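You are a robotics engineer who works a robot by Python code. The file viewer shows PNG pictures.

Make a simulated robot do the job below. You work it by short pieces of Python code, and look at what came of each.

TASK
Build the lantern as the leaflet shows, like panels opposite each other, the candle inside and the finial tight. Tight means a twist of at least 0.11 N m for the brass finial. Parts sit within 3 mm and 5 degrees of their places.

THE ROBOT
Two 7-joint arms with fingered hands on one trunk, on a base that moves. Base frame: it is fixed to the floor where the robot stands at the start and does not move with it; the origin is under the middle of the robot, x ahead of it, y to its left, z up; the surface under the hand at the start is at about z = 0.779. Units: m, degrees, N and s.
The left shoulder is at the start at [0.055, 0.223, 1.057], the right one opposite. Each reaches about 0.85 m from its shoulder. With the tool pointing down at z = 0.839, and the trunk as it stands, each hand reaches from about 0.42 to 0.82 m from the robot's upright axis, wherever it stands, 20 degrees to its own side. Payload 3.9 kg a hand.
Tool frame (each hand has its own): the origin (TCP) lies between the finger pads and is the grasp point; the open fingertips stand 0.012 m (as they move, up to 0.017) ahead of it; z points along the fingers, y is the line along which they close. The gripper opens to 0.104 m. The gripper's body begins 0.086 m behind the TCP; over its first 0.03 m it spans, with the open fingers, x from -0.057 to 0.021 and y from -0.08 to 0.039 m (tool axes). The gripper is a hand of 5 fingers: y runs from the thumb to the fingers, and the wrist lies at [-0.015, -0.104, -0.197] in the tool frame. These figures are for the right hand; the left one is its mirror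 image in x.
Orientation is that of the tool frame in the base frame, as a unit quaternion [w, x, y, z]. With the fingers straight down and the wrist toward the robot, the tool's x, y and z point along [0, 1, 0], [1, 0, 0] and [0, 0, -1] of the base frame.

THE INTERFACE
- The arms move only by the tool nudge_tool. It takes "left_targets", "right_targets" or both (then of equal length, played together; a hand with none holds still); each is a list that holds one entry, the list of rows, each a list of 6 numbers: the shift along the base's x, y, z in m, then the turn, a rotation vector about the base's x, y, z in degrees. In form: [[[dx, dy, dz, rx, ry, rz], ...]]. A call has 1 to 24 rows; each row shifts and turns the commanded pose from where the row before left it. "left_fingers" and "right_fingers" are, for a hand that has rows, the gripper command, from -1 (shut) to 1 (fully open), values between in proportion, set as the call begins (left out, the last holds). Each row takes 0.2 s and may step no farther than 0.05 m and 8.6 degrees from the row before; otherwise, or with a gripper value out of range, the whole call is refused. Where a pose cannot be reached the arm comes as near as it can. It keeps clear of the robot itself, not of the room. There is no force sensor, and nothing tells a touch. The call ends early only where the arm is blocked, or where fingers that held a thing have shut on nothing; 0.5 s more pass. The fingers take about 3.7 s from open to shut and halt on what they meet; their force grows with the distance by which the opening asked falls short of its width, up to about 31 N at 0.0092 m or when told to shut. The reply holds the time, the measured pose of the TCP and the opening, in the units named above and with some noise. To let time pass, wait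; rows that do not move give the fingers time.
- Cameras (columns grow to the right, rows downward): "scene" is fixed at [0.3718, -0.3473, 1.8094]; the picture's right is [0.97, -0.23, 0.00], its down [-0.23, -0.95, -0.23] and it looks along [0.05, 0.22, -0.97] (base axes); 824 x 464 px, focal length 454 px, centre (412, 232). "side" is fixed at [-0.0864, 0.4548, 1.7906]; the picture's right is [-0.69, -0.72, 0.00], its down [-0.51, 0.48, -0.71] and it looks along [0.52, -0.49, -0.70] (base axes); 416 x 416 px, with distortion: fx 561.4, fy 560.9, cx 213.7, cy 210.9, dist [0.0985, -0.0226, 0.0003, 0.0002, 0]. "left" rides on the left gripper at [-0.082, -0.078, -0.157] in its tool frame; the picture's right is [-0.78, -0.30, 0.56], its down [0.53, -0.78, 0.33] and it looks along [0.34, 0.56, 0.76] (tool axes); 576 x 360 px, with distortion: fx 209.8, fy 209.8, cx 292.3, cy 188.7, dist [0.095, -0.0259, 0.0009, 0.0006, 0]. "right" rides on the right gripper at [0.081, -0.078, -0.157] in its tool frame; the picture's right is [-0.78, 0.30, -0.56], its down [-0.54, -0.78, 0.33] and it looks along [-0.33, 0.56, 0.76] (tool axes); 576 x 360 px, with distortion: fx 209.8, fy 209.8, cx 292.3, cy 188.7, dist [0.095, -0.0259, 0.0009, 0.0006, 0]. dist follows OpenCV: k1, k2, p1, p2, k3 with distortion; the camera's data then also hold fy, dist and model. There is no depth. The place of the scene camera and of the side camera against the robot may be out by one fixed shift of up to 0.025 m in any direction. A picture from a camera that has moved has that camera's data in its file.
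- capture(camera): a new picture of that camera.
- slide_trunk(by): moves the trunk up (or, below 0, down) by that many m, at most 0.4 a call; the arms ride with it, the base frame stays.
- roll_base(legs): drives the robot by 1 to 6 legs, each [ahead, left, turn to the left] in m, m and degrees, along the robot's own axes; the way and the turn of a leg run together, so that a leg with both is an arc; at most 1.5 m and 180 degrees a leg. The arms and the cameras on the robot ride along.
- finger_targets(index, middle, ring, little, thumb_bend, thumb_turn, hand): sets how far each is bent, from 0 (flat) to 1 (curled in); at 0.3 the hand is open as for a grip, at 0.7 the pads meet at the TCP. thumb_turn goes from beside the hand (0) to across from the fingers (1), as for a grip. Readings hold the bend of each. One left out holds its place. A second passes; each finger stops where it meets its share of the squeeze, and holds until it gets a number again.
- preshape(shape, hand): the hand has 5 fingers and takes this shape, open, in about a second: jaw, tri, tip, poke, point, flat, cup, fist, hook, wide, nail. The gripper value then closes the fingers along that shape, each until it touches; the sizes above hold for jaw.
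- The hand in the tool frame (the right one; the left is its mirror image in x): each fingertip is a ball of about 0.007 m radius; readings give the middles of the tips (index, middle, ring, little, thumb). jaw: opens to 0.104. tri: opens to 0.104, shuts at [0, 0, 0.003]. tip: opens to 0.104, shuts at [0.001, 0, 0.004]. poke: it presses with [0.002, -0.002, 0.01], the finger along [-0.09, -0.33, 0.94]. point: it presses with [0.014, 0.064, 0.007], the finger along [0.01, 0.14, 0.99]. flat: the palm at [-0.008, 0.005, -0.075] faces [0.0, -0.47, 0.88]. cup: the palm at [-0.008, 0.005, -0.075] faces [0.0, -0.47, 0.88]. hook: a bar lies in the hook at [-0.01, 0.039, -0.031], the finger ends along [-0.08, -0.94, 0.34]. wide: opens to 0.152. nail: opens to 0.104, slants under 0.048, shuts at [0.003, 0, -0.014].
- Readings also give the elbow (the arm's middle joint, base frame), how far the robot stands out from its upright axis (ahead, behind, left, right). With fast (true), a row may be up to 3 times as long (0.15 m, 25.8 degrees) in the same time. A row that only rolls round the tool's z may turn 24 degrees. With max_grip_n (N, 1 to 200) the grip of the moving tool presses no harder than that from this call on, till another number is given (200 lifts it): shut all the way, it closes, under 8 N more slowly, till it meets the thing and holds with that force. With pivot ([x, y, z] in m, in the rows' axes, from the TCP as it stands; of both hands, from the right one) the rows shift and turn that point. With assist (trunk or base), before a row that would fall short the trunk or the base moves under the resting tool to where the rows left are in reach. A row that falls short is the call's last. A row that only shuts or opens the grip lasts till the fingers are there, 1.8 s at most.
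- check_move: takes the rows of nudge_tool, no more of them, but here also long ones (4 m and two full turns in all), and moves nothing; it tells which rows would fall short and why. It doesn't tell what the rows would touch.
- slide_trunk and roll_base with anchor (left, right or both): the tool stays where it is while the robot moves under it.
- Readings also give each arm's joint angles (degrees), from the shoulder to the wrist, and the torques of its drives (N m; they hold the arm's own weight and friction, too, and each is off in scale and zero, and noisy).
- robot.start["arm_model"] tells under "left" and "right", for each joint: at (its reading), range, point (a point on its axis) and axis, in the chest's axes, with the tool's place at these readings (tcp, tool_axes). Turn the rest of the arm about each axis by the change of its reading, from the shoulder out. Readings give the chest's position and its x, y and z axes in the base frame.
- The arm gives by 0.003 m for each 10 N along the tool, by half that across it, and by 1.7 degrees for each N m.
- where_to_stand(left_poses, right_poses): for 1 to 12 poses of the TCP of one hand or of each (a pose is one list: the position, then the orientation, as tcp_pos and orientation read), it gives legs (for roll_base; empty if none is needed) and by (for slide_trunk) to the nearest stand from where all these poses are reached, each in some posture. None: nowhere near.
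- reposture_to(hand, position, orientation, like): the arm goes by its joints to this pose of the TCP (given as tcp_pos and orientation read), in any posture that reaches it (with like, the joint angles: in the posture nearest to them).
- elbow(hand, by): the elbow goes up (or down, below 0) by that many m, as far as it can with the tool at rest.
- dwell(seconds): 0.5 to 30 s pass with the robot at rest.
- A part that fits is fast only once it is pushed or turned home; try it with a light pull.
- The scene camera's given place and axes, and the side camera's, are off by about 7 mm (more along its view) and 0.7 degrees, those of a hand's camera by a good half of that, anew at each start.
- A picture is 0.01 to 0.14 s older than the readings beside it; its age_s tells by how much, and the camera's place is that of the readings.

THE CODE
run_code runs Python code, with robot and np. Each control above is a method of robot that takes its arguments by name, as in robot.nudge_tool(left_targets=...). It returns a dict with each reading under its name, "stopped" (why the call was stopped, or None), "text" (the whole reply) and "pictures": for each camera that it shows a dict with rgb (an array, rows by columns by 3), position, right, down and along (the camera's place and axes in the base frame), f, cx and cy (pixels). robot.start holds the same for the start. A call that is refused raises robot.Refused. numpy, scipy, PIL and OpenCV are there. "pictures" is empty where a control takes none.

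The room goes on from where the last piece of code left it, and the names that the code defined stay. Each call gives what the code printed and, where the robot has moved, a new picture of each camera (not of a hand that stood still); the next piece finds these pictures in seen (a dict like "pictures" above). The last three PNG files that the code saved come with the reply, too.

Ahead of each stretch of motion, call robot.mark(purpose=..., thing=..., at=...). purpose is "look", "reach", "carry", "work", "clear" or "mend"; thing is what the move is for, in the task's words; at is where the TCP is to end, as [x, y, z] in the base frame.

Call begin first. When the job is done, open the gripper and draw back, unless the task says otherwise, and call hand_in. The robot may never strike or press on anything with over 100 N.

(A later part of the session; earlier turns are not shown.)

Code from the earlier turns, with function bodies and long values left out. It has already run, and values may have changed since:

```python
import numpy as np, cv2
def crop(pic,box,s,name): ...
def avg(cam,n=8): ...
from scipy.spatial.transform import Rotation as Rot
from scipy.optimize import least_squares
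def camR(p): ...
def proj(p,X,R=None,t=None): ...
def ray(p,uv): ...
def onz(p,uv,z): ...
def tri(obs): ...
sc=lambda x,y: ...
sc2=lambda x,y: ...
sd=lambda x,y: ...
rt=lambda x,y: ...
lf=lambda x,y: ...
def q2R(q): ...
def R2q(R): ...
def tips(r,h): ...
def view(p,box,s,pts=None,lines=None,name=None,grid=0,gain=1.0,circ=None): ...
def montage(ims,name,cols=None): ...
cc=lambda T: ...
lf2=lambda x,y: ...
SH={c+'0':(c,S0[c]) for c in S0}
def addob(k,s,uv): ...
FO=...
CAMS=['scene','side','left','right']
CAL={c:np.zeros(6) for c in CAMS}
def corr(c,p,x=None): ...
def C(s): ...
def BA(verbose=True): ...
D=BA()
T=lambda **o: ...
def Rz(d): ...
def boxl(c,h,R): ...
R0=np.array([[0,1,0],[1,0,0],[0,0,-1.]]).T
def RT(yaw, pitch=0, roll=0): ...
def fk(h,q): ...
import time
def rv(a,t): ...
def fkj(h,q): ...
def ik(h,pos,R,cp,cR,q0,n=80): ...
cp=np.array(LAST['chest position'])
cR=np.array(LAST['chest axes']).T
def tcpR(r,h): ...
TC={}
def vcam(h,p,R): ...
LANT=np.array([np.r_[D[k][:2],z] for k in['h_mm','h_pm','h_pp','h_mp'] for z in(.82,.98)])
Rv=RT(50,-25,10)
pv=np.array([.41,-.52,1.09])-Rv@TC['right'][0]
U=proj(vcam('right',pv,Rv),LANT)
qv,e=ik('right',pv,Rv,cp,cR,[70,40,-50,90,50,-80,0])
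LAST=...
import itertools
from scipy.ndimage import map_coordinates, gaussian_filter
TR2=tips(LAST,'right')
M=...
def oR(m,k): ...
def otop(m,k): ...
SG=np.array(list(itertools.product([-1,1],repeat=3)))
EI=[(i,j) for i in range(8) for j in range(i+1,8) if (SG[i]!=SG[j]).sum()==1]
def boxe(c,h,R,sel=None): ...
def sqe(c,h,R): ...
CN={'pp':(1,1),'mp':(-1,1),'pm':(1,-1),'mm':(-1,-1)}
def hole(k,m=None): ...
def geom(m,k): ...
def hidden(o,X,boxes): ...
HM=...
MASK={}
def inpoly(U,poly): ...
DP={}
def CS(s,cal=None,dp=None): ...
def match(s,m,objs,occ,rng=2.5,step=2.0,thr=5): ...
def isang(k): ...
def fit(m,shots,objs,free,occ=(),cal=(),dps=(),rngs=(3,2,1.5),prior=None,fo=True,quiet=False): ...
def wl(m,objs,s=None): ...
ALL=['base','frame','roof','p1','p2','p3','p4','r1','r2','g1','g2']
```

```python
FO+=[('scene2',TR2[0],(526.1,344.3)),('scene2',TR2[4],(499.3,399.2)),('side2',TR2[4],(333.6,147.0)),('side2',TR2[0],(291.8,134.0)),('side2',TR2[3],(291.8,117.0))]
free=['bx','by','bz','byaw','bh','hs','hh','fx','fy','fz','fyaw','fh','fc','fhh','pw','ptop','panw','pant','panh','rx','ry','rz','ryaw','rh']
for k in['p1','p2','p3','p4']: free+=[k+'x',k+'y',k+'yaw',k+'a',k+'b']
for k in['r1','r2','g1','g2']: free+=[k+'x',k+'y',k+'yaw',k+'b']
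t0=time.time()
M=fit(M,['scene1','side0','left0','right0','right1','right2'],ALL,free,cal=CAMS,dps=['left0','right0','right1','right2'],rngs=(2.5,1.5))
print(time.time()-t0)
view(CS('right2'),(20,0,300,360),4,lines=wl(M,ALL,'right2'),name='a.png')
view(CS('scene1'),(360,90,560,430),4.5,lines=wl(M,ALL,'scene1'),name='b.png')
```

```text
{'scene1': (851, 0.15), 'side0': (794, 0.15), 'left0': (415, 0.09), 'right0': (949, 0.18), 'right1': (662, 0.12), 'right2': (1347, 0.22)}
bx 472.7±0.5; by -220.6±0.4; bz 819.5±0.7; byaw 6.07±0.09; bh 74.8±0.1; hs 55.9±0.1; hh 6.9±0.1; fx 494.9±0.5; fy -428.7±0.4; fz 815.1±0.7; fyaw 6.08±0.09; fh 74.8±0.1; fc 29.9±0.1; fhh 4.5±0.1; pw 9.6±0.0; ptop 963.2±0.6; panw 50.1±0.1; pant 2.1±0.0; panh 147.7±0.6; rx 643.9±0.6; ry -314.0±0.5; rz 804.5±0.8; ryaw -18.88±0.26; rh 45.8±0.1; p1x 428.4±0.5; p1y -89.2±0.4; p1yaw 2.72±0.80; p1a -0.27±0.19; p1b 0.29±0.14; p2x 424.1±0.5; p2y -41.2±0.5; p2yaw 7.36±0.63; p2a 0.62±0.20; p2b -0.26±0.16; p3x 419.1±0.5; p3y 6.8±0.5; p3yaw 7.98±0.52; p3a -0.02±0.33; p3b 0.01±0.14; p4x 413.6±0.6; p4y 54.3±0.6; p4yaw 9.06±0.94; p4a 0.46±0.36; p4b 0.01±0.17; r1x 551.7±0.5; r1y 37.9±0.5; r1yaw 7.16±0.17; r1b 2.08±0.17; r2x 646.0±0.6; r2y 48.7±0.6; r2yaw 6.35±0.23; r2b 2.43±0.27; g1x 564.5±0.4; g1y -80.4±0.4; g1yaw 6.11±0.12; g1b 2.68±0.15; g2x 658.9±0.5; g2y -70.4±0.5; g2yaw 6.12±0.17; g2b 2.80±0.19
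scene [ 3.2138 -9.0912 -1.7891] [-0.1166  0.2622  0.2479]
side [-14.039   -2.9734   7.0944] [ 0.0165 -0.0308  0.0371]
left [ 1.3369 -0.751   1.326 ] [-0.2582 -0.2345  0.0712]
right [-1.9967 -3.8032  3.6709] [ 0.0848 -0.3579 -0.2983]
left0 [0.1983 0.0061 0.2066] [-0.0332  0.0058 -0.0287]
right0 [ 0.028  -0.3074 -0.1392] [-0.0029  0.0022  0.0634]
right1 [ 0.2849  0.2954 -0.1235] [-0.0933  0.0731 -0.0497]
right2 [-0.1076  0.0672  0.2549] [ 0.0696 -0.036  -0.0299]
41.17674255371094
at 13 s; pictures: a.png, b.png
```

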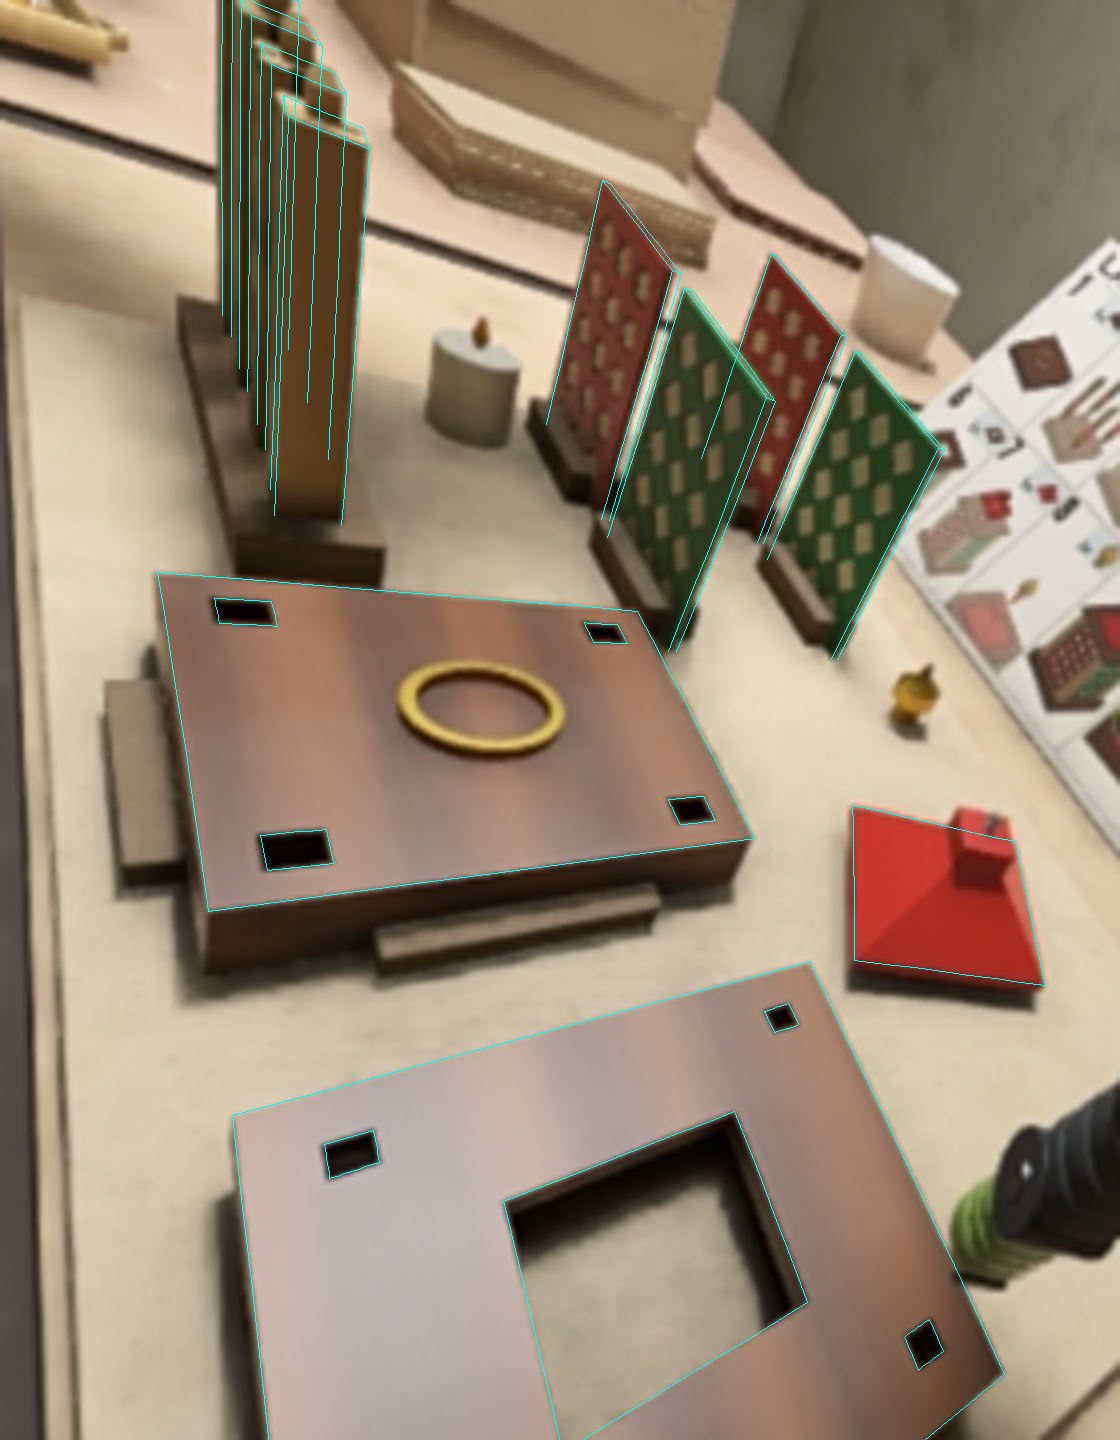

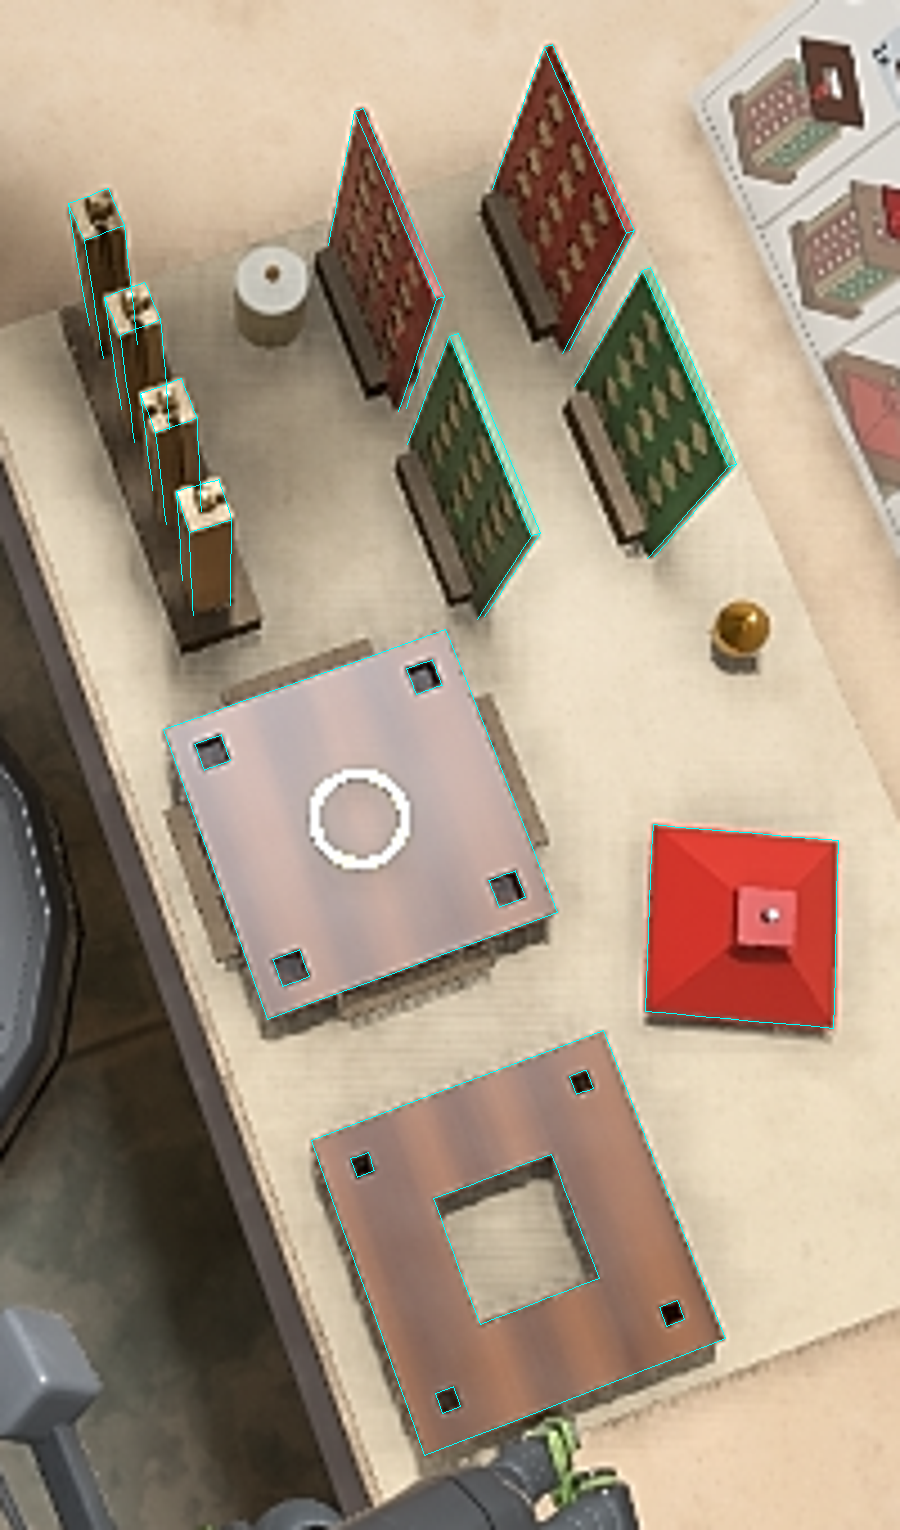

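```python
from scipy.spatial.transform import Slerp
from scipy.ndimage import gaussian_filter1d
CMD={h:tcpR(LAST,h) for h in('left','right')}
def plan(h,wps,v=.035,w=7.5,n=None,round_=.02,ease=True):
    P_=np.array([CMD[h][0]]+[np.array(a,float) for a,_ in wps]); Rs=[CMD[h][1]]
    for _,R in wps: Rs.append(Rs[-1] if R is None else R)
    RR=Rot.from_matrix(np.array(Rs))
    seg=np.maximum(np.maximum(np.linalg.norm(np.diff(P_,axis=0),axis=1)/v,np.degrees((RR[1:]*RR[:-1].inv()).magnitude())/w),1e-4)
    s=np.r_[0,np.cumsum(seg)]; u=np.linspace(0,s[-1],600)
    Pd=np.c_[[np.interp(u,s,P_[:,i]) for i in range(3)]].T; Qd=Slerp(s,RR)(np.clip(u,0,s[-1])).as_quat()
    for i in range(1,len(Qd)):
        if Qd[i]@Qd[i-1]<0: Qd[i]*=-1
    Z=np.c_[Pd,Qd]
    if len(wps)>1 and round_:
        sg=min(round_/v/s[-1]*600/2,120); Zp=np.r_[2*Z[0]-Z[:0:-1],Z,2*Z[-1]-Z[-2::-1]]; Z=gaussian_filter1d(Zp,sg,axis=0)[599:1199]
    n=n or int(np.ceil(s[-1]+(1.8 if ease else 0)))
    wt=np.ones(n)
    if ease and n>=3:
        wt=np.minimum(1,np.minimum(np.arange(n)+1,n-np.arange(n))/2.7)
    tt=np.cumsum(wt)/wt.sum()*s[-1]; Zs=np.c_[[np.interp(tt,u,Z[:,i]) for i in range(7)]].T
    p0,R0_=CMD[h][0],Rot.from_matrix(CMD[h][1]); rows=[]
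    for z in Zs:
        R=Rot.from_quat(z[3:]); rows.append([float(a) for a in np.r_[z[:3]-p0,np.degrees((R*R0_.inv()).as_rotvec())]]); p0,R0_=z[:3],R
    return rows
def g2c(gap): return float(np.clip(2*gap/.104-1,-1,1))
def rep(h):
    p,R=tcpR(LAST,h)
    print(h,'t',LAST['time_s'],'tcp',p,'err mm',((p-CMD[h][0])*1000).round(1),'rot',np.degrees(Rot.from_matrix(R@CMD[h][1].T).as_rotvec()).round(2),'gap',LAST[h+'_finger_gap'],'stopped',LAST['stopped'])
    print('   q',LAST[h+'_joint angles'],'tq',LAST[h+'_joint torques'])
def send(h,rows,gap=None,**kw):
    global LAST
    for i in range(0,len(rows),24):
        rr=rows[i:i+24]; a={h+'_targets':[rr]}
        if gap is not None and i==0: a[h+'_fingers']=g2c(gap)
        LAST=robot.nudge_tool(**a,**kw)
        p,R=CMD[h]
        for x in rr: p=p+x[:3]; R=Rot.from_rotvec(np.radians(x[3:])).as_matrix()@R
        CMD[h]=(p,R)
        if LAST['stopped']:
            rep(h); print(LAST['text']); CMD[h]=tcpR(LAST,h); raise RuntimeError('stopped: '+str(LAST['stopped']))
    rep(h); return LAST
def go(h,wps,gap=None,kw={},**k): return send(h,plan(h,wps,**k),gap,**kw)
def chk(h,wps,**k):
    rows=plan(h,wps,**k)
    if len(rows)>24: rows=plan(h,wps,**{**k,'n':24})
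    r=robot.check_move(**{h+'_targets':[rows]}); print(len(rows),r['text']); return r
NS=[3]
def snap(*cams,n=5):
    i=NS[0]; NS[0]+=1; out=[]
    for c in cams: SH[c+str(i)]=(c,avg(c,n)); out.append(c+str(i))
    RD[i]=LAST; print('shots',out); return out
RD={}
YAW=6.1
Rg=RT(YAW)
def postgrip(k): return np.r_[M[k+'x'],M[k+'y'],M['ptop']-.020]-Rg[:,0]*.0025
tgt=postgrip('p4')+[0,0,.065]
chk('left',[(tgt+[0.01,0,.04],Rg),(tgt,Rg),(postgrip('p4'),Rg),(tgt,Rg),(hole('pp')+[0,0,.19],RT(YAW-90)),(hole('pp')+[0,0,.125],RT(YAW-90))])
robot.mark(purpose='reach',thing='post',at=list(postgrip('p4')))
LAST=robot.preshape(shape='tri',hand='left')
go('left',[(tgt+[0.02,0,.04],Rg),(tgt,Rg)],gap=.046,round_=.05)
print(LAST['left_fingertips'],LAST['left_bend'])
snap('left','scene','side','right')
```

```text
24 every row is in reach
left fingertips at the last pose, as now bent (base frame): [[0.52, -0.218, 0.942], [0.537, -0.217, 0.941], [0.554, -0.216, 0.945], [0.569, -0.212, 0.964], [0.513, -0.101, 0.943]]
left t 16.3 tcp [0.4091 0.0515 1.009 ] err mm [-4.8 -0.3  0.8] rot [-0.18  0.32 -0.26] gap 0.0448 stopped None
   q [44.9, 46.2, -51.7, 138.1, 32.9, -104.3, 71.0] tq [12.39, 2.0, 4.81, 0.19, -1.13, -0.17, -0.18]
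[[-0.0093, 0.0305, 0.0038], [0.009, 0.0294, 0.0038], [0.0252, -0.0069, -0.0546], [0.0372, -0.0081, -0.0619], [-0.0003, -0.0294, 0.0026]] [0.52, 0.52, 0.95, 0.96, 0.53, 1.0]
shots ['left3', 'scene3', 'side3', 'right3']
at 16 s; pictures: scene, left, side
```

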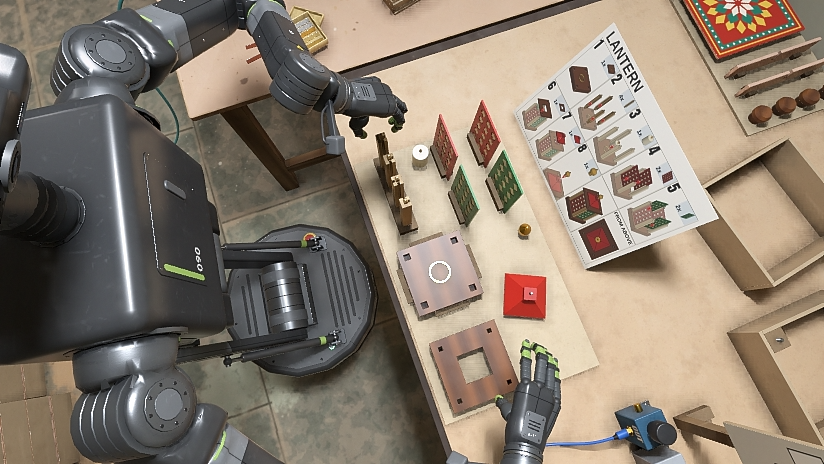

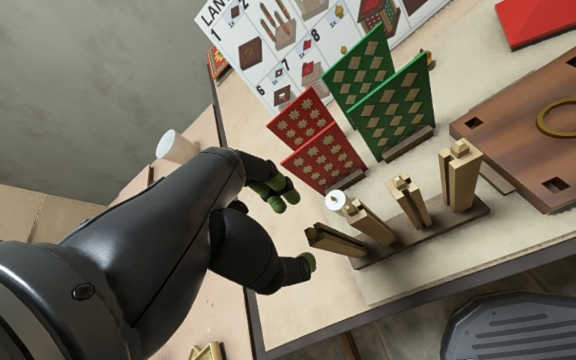

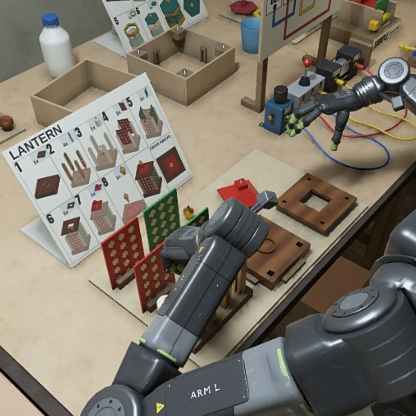

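```python
print(LAST['text'])
HM['left']=[(303,200),(285,165),(238,143),(200,143),(0,235),(0,360),(175,360),(214,280),(265,298),(318,280),(320,250),(280,245),(262,215),(290,218)]
MASK['left0']=[[(293,168),(238,143),(200,143),(0,235),(0,360),(175,360),(214,280),(265,298),(322,320),(335,295),(285,255),(266,215),(240,205),(290,192)]]
view(CS('left3'),(250,0,576,300),4.5,lines=wl(M,ALL,'left3'),circ=cc(tips(LAST,'left')),name='a.png')
view(CS('side3'),(0,60,210,280),6,name='b.png')
```

```text
time_s: 16.3
left_tcp_pos: [0.4091, 0.0515, 1.009]
left_orientation: [-0.001, 0.67, 0.742, -0.003]
left_finger_gap: 0.0448
left_shape: tri
left_bend: [0.52, 0.52, 0.95, 0.96, 0.53, 1.0]
left_fingertips: [[-0.0093, 0.0305, 0.0038], [0.009, 0.0294, 0.0038], [0.0252, -0.0069, -0.0546], [0.0372, -0.0081, -0.0619], [-0.0003, -0.0294, 0.0026]]
left_joint angles: [44.9, 46.2, -51.7, 138.1, 32.9, -104.3, 71.0]
left_joint torques: [12.39, 2.0, 4.81, 0.19, -1.13, -0.17, -0.18]
left_elbow: [0.2252, 0.3292, 1.0925]
right_tcp_pos: [0.5415, -0.4452, 0.9696]
right_orientation: [-0.006, 0.317, 0.92, 0.233]
right_finger_gap: 0.1036
right_shape: jaw
right_bend: [0.3, 0.3, 0.3, 0.3, 0.3, 0.97]
right_fingertips: [[0.0063, 0.0582, 0.0028], [-0.0109, 0.0591, 0.0043], [-0.0272, 0.0586, -0.0002], [-0.0427, 0.0573, -0.0187], [0.0, -0.0587, 0.0013]]
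right_joint angles: [25.2, 43.8, -4.9, 77.4, 99.0, -73.7, -56.1]
right_joint torques: [10.49, 10.51, 6.09, 4.73, 1.05, 0.33, -0.01]
right_elbow: [0.169, -0.5691, 1.0476]
left joints allow a turn about the tool's z of: [250.0, -80.0]
trunk travel left (down, up): [-0.369, 0.022]
robot x, y, heading: [0.0382, -0.1235, 0.2]
stands out: [0.578, 0.319, 0.524, 0.551]
chest position: [0.0107, -0.1213, 1.2559]
chest axes: [[1.0, 0.0001, -0.0032], [-0.0001, 1.0, 0.0007], [0.0032, -0.0007, 1.0]]
at 16 s; pictures: a.png, b.png
```

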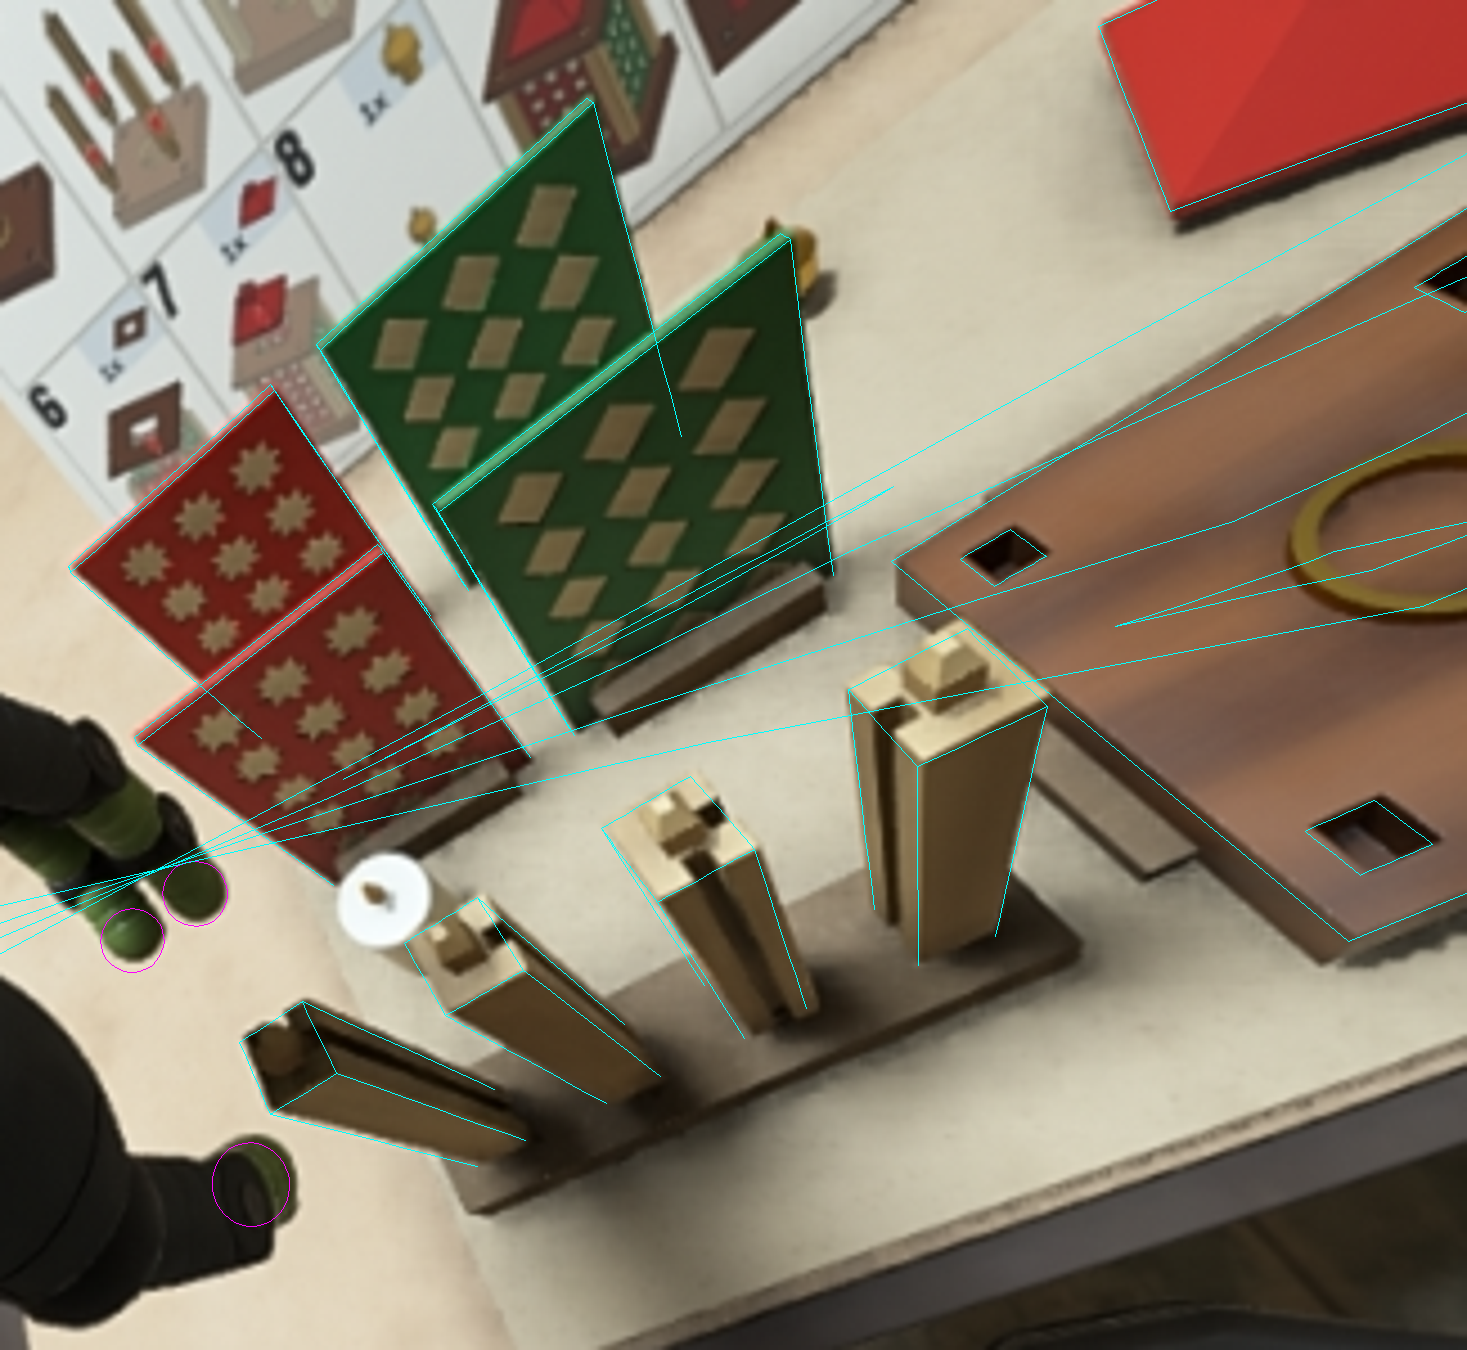

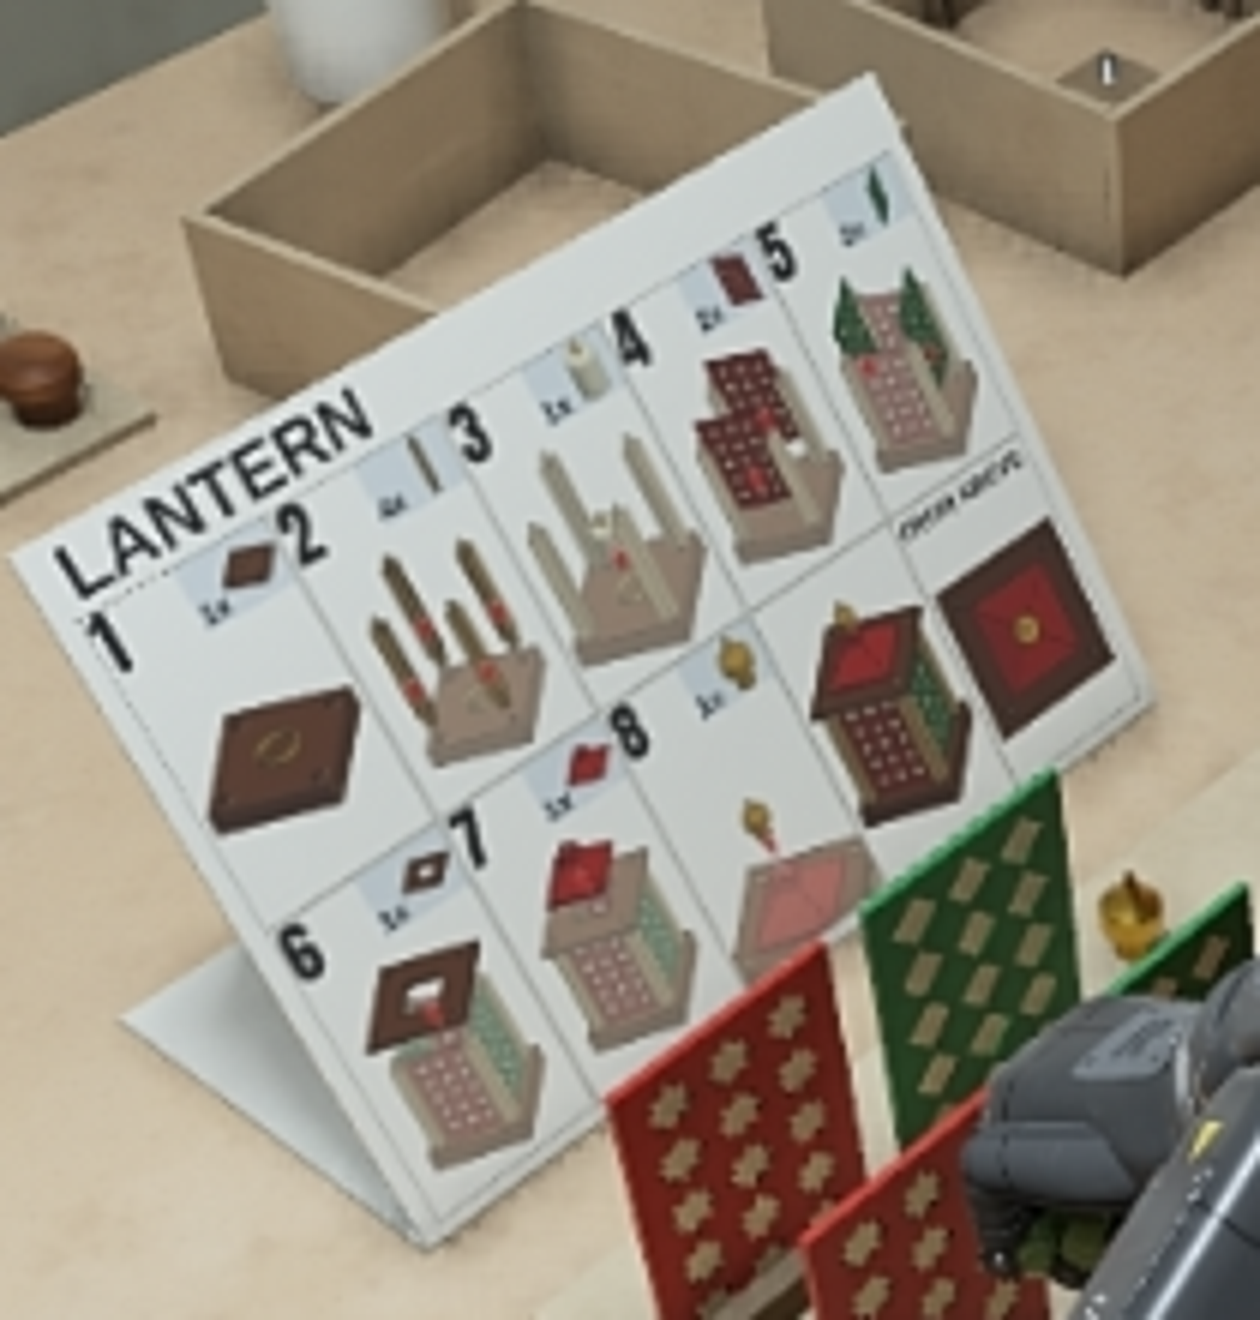

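```python
def wl(m,objs,s):
    p=CS(s); o=p['position']; out=[]
    for k in objs:
        for a,b,ns in geom(m,k)[1]:
            if max(n@(o-a) for n in ns)>0 and min((x-o)@p['along']/np.linalg.norm(x-o) for x in(a,b))>.47: out.append((a,b))
    return out
TL3=tips(LAST,'left')
FO+=[('left3',TL3[0],(250+194/4.5,891/4.5)),('left3',TL3[1],(250+131/4.5,937/4.5)),('left3',TL3[4],(250+256/4.5,1183/4.5))]
free=['bx','by','bz','byaw','hs','hh','fx','fy','fz','pw','ptop','panh','rx','ry','rz']
for k in['p1','p2','p3','p4']: free+=[k+'x',k+'y',k+'yaw',k+'a',k+'b']
for k in['r1','r2','g1','g2']: free+=[k+'x',k+'y',k+'yaw',k+'b']
M=fit(M,['scene1','side0','left0','left3','right0','right1','right2'],ALL,free,cal=CAMS,dps=['left0','left3','right0','right1','right2'],rngs=(2.5,1.5))
def postgrip(k): return otop(M,k)-oR(M,k)[:,2]*.020
CMD['left']=tcpR(LAST,'left')
go('left',[(postgrip('p4')+[0,0,.04],Rg),(postgrip('p4'),Rg)],v=.02)
snap('left')
view(CS('left4'),(250,150,450,320),6,lines=wl(M,ALL,'left4'),circ=cc(tips(LAST,'left')),name='a.png')
```

```text
{'scene1': (855, 0.14), 'side0': (809, 0.16), 'left0': (416, 0.08), 'left3': (935, 0.15), 'right0': (947, 0.16), 'right1': (664, 0.12), 'right2': (1369, 0.21)}
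bx 473.1±0.4; by -220.8±0.3; bz 819.1±0.5; byaw 6.10±0.06; hs 55.9±0.1; hh 7.0±0.1; fx 495.6±0.4; fy -428.9±0.3; fz 814.8±0.5; pw 9.8±0.0; ptop 962.8±0.5; panh 147.6±0.5; rx 645.6±0.5; ry -313.8±0.4; rz 803.2±0.6; p1x 428.9±0.4; p1y -89.1±0.3; p1yaw 5.82±0.37; p1a 0.10±0.09; p1b 0.16±0.09; p2x 423.9±0.4; p2y -41.3±0.3; p2yaw 5.36±0.57; p2a 0.06±0.13; p2b -0.02±0.12; p3x 419.2±0.4; p3y 6.4±0.4; p3yaw 6.82±0.54; p3a 0.33±0.17; p3b -0.75±0.14; p4x 413.9±0.4; p4y 54.1±0.4; p4yaw 11.08±0.66; p4a 0.43±0.20; p4b -0.34±0.15; r1x 552.2±0.4; r1y 38.6±0.4; r1yaw 6.03±0.12; r1b 2.55±0.14; r2x 646.4±0.4; r2y 48.6±0.4; r2yaw 6.03±0.20; r2b 2.61±0.25; g1x 564.7±0.4; g1y -80.4±0.3; g1yaw 5.97±0.10; g1b 2.49±0.11; g2x 659.1±0.4; g2y -70.4±0.4; g2yaw 5.91±0.15; g2b 2.61±0.16
scene [ 1.0587 -7.2357 -1.8059] [-0.0154  0.412   0.1948]
side [-13.2247  -2.5202   7.3819] [ 0.0399 -0.0745  0.0422]
left [1.6777 0.1899 1.5244] [-0.0796 -0.3488  0.1213]
right [-2.0641 -3.5811  4.0326] [ 0.1174 -0.3207 -0.3056]
left0 [ 0.178  -0.1699 -0.0595] [-0.0251  0.0615 -0.0624]
left3 [0.0828 0.3683 0.1145] [-0.032  -0.0686  0.015 ]
right0 [ 0.0476 -0.3504 -0.2612] [ 0.023  -0.0069  0.0369]
right1 [ 0.2013  0.2704 -0.1299] [-0.0501  0.0804 -0.0687]
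right2 [0.1047 0.1621 0.4577] [-0.0031 -0.0059  0.0123]
left t 17.8 tcp [0.4159 0.0563 0.9425] err mm [ 1.9  2.1 -0.3] rot [ 0.17 -0.15  0.06] gap 0.0448 stopped None
   q [36.6, 47.6, -56.6, 133.1, 21.9, -93.7, 71.1] tq [10.87, 3.53, 4.77, 1.26, -1.28, -0.08, -0.15]
shots ['left4']
at 18 s; pictures: scene, left, side, a.png
```

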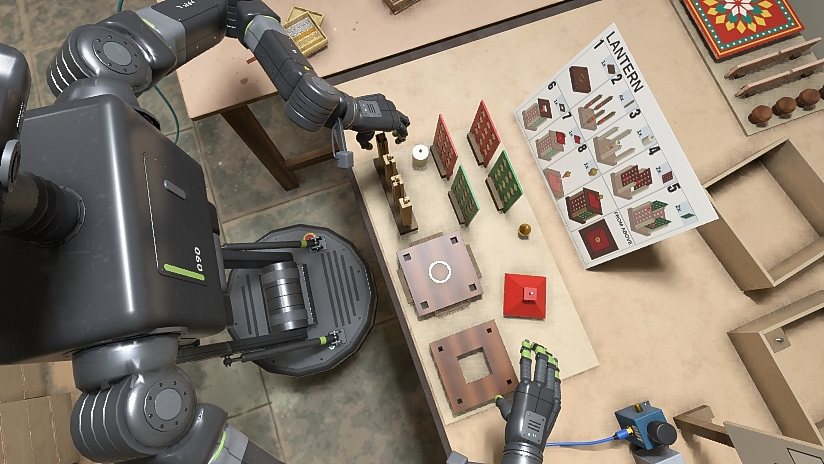

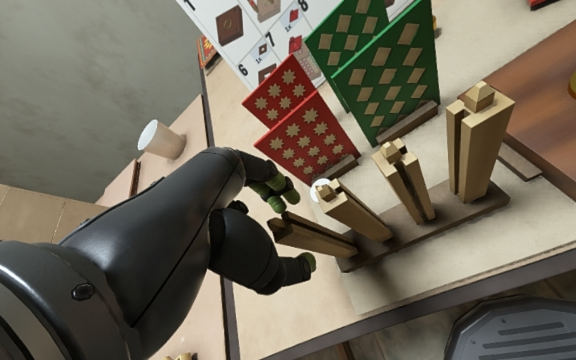

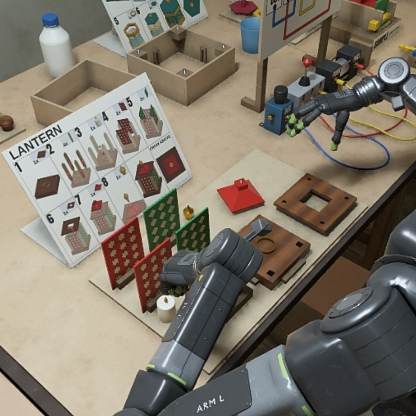

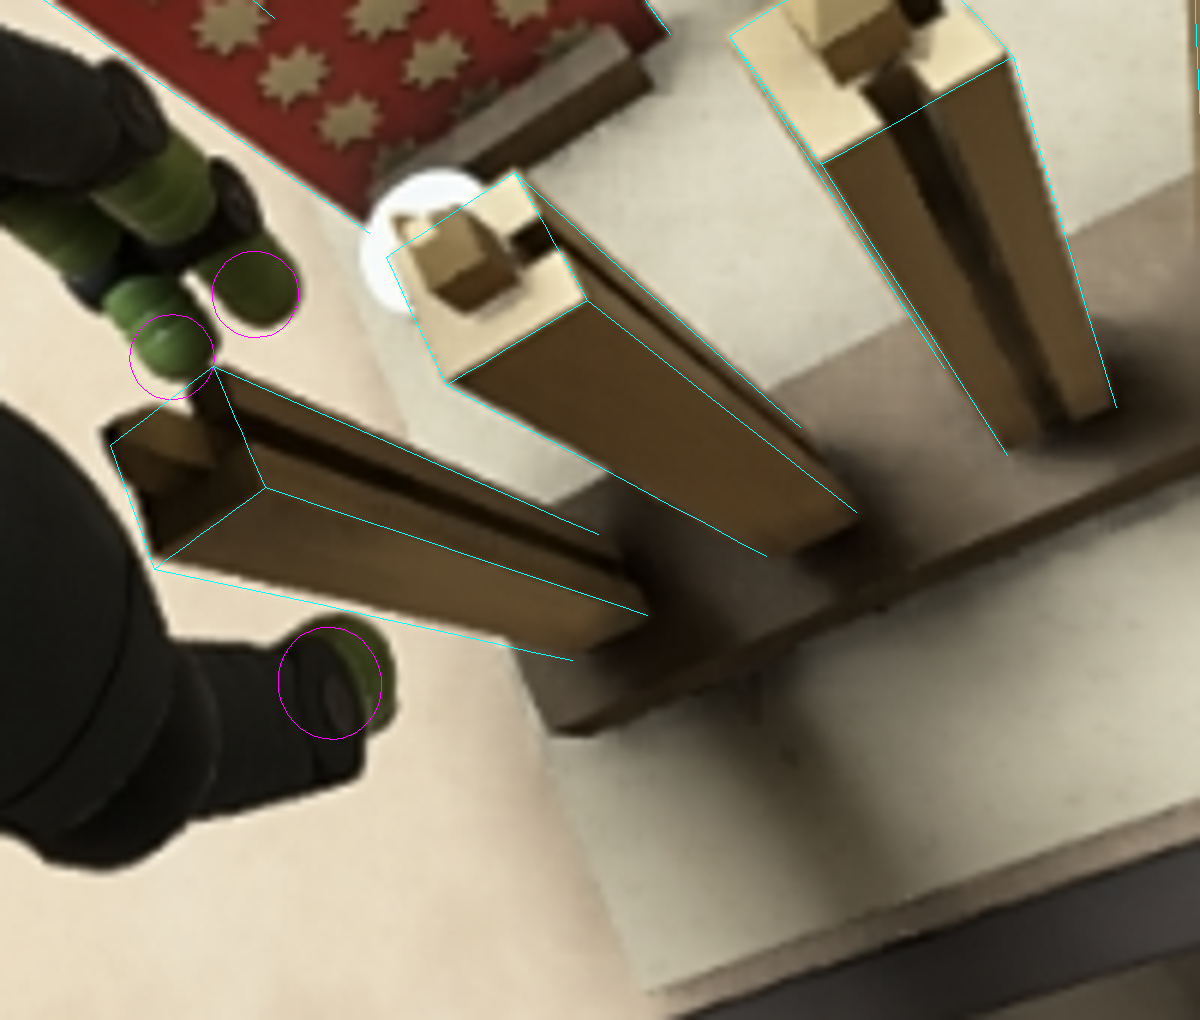

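```python
M['p4yaw']=6.1
fr=[k+s for k in['p1','p2','p3','p4'] for s in('x','y','yaw','a','b')]
M=fit(M,['scene1','side0','left3','left4','right0','right2'],['p1','p2','p3','p4','g1','g2','r1','r2','base'],fr+['pw','ptop'],dps=['left4'],rngs=(3,2,1.5),prior={k+'yaw':.7 for k in['p1','p2','p3','p4']})
def shift(h,d,rot=(0,0,0),n=1,gap=None,extra=0,**kw):
    return send(h,[[float(a) for a in np.r_[d,rot]/n]]*n+[[0.]*6]*extra,gap,**kw)
def postgrip(k): return otop(M,k)-oR(M,k)[:,2]*.020+Rg[:,0]*.0007
e=postgrip('p4')-tcpR(LAST,'left')[0]; print(e)
shift('left',e,gap=0.0,extra=5)
print(LAST['left_fingertips'],LAST['left_bend'])
snap('left')
view(CS('left5'),(250,150,450,320),6,lines=wl(M,ALL,'left5'),circ=cc(tips(LAST,'left')),name='a.png',gain=1.5)
```

```text
{'scene1': (561, 0.12), 'side0': (606, 0.14), 'left3': (873, 0.13), 'left4': (967, 0.14), 'right0': (703, 0.16), 'right2': (949, 0.28)}
p1x 428.8±0.1; p1y -89.0±0.1; p1yaw 5.97±0.20; p1a 0.10±0.06; p1b 0.12±0.06; p2x 423.7±0.1; p2y -41.2±0.1; p2yaw 6.01±0.34; p2a -0.05±0.08; p2b 0.06±0.07; p3x 418.7±0.1; p3y 6.3±0.1; p3yaw 6.12±0.35; p3a 0.34±0.10; p3b -0.59±0.12; p4x 413.7±0.1; p4y 54.1±0.2; p4yaw 6.15±0.38; p4a 0.03±0.14; p4b 0.13±0.10; pw 9.8±0.0; ptop 963.2±0.1
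left4 [-0.3477  0.3116 -2.2548] [-0.0899 -0.0341 -0.0589]
[-0.0023 -0.0015  0.0007]
left t 19.5 tcp [0.4159 0.0532 0.9434] err mm [ 4.2  0.4 -0.1] rot [ 0.01 -0.16  0.06] gap 0.0161 stopped None
   q [36.7, 47.3, -56.7, 133.4, 21.8, -94.4, 71.3] tq [10.54, 3.18, 4.67, 1.1, -1.28, -0.03, -0.19]
[[-0.009, 0.0123, 0.004], [0.008, 0.0121, 0.0027], [0.0243, -0.0072, -0.0569], [0.0364, -0.008, -0.0634], [-0.0005, -0.0168, 0.0022]] [0.66, 0.66, 0.96, 0.97, 0.62, 1.0]
shots ['left5']
at 20 s; pictures: scene, left, side, a.png
```

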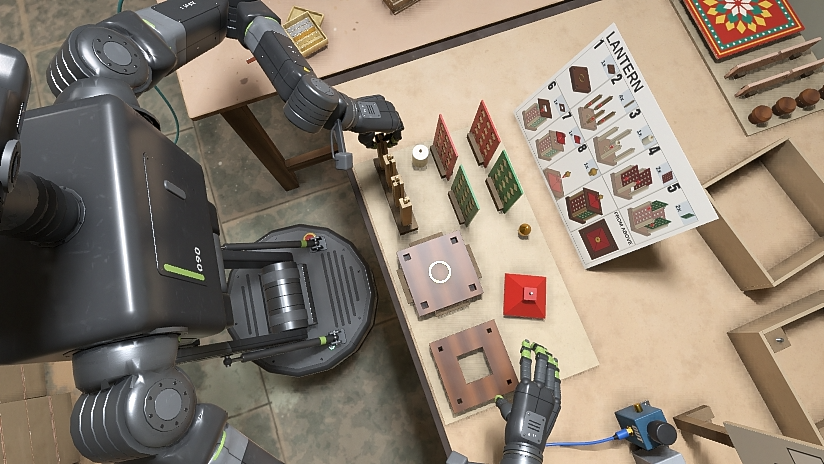

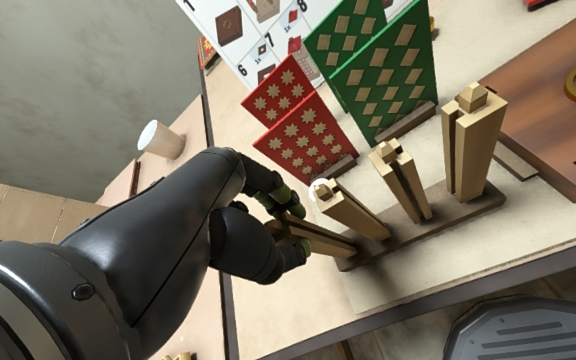

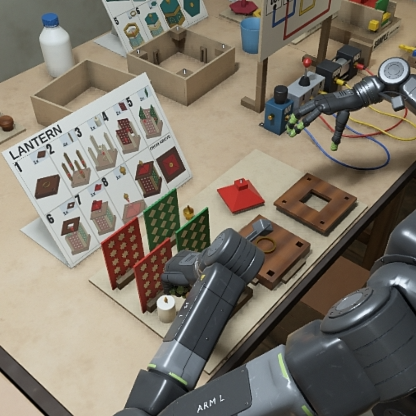

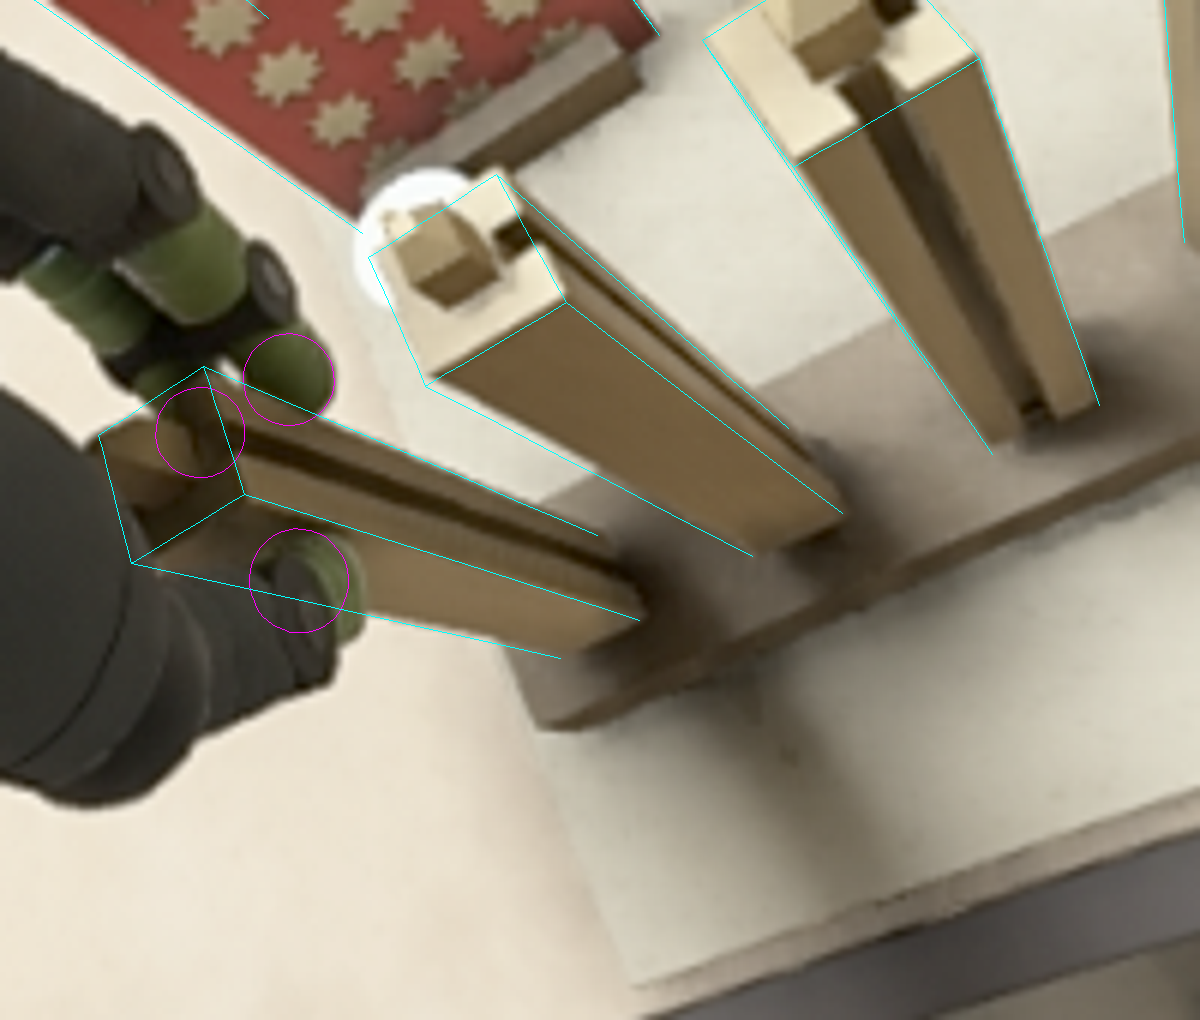

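```python
U_=Rz(YAW)[:,0]; V_=Rz(YAW)[:,1]; Z_=np.array([0,0,1.])
p0=CMD['left'][0].copy()
R90=RT(YAW-90)
tgt=hole('pp')+Z_*.165+R90[:,1]*.0023
robot.mark(purpose='carry',thing='post',at=list(hole('pp')+Z_*.129))
wps=[(p0+Z_*.045+U_*.001,Rg),(p0+Z_*.085+U_*.045-V_*.01,RT(YAW-12)),(np.r_[tgt[:2],p0[2]+.085]+V_*.05-U_*.015,RT(YAW-75)),(tgt+Z_*.02,R90),(tgt,R90)]
go('left',wps,v=.025,round_=.025)
print(LAST['left_fingertips'])
s=snap('left','right','scene','side')
def held(k,h,off,dyaw):
    p,R=tcpR(LAST,h); top=p+R@np.array(off); Ro=R@R0.T@Rz(dyaw); e=Rot.from_matrix(Ro).as_euler('ZXY',degrees=True)
    M.update({k+'x':top[0],k+'y':top[1],k+'yaw':e[0],k+'a':e[1],k+'b':e[2],k+'dz':0}); M[k+'dz']=top[2]-otop(M,k)[2]; M[k+'bot']=1
held('p4','left',[0,-.0023,-.020],0)
montage([view(CS(s[0]),(250,170,420,320),6,lines=wl(M,['p4','base'],s[0]),gain=1.3),view(CS(s[1]),(140,30,250,180),6,lines=wl(M,['p4','base'],s[1]),gain=1.3)],'a.png')
```

```text
left t 24.2 tcp [ 0.5254 -0.162   0.9859] err mm [ 2.4 -0.5  1.8] rot [-0.1  -0.35  0.32] gap 0.0074 stopped None
   q [62.3, 15.3, -59.6, 80.6, 76.8, -72.6, -30.2] tq [18.38, -1.04, 6.4, 1.87, -0.16, 0.23, -0.12]
[[-0.0086, 0.003, 0.0023], [0.01, 0.0152, 0.0056], [0.0254, -0.0047, -0.0667], [0.0368, -0.0067, -0.0701], [-0.0009, -0.0104, 0.0023]]
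shots ['left6', 'right6', 'scene6', 'side6']
at 24 s; pictures: scene, left, side, a.png
```

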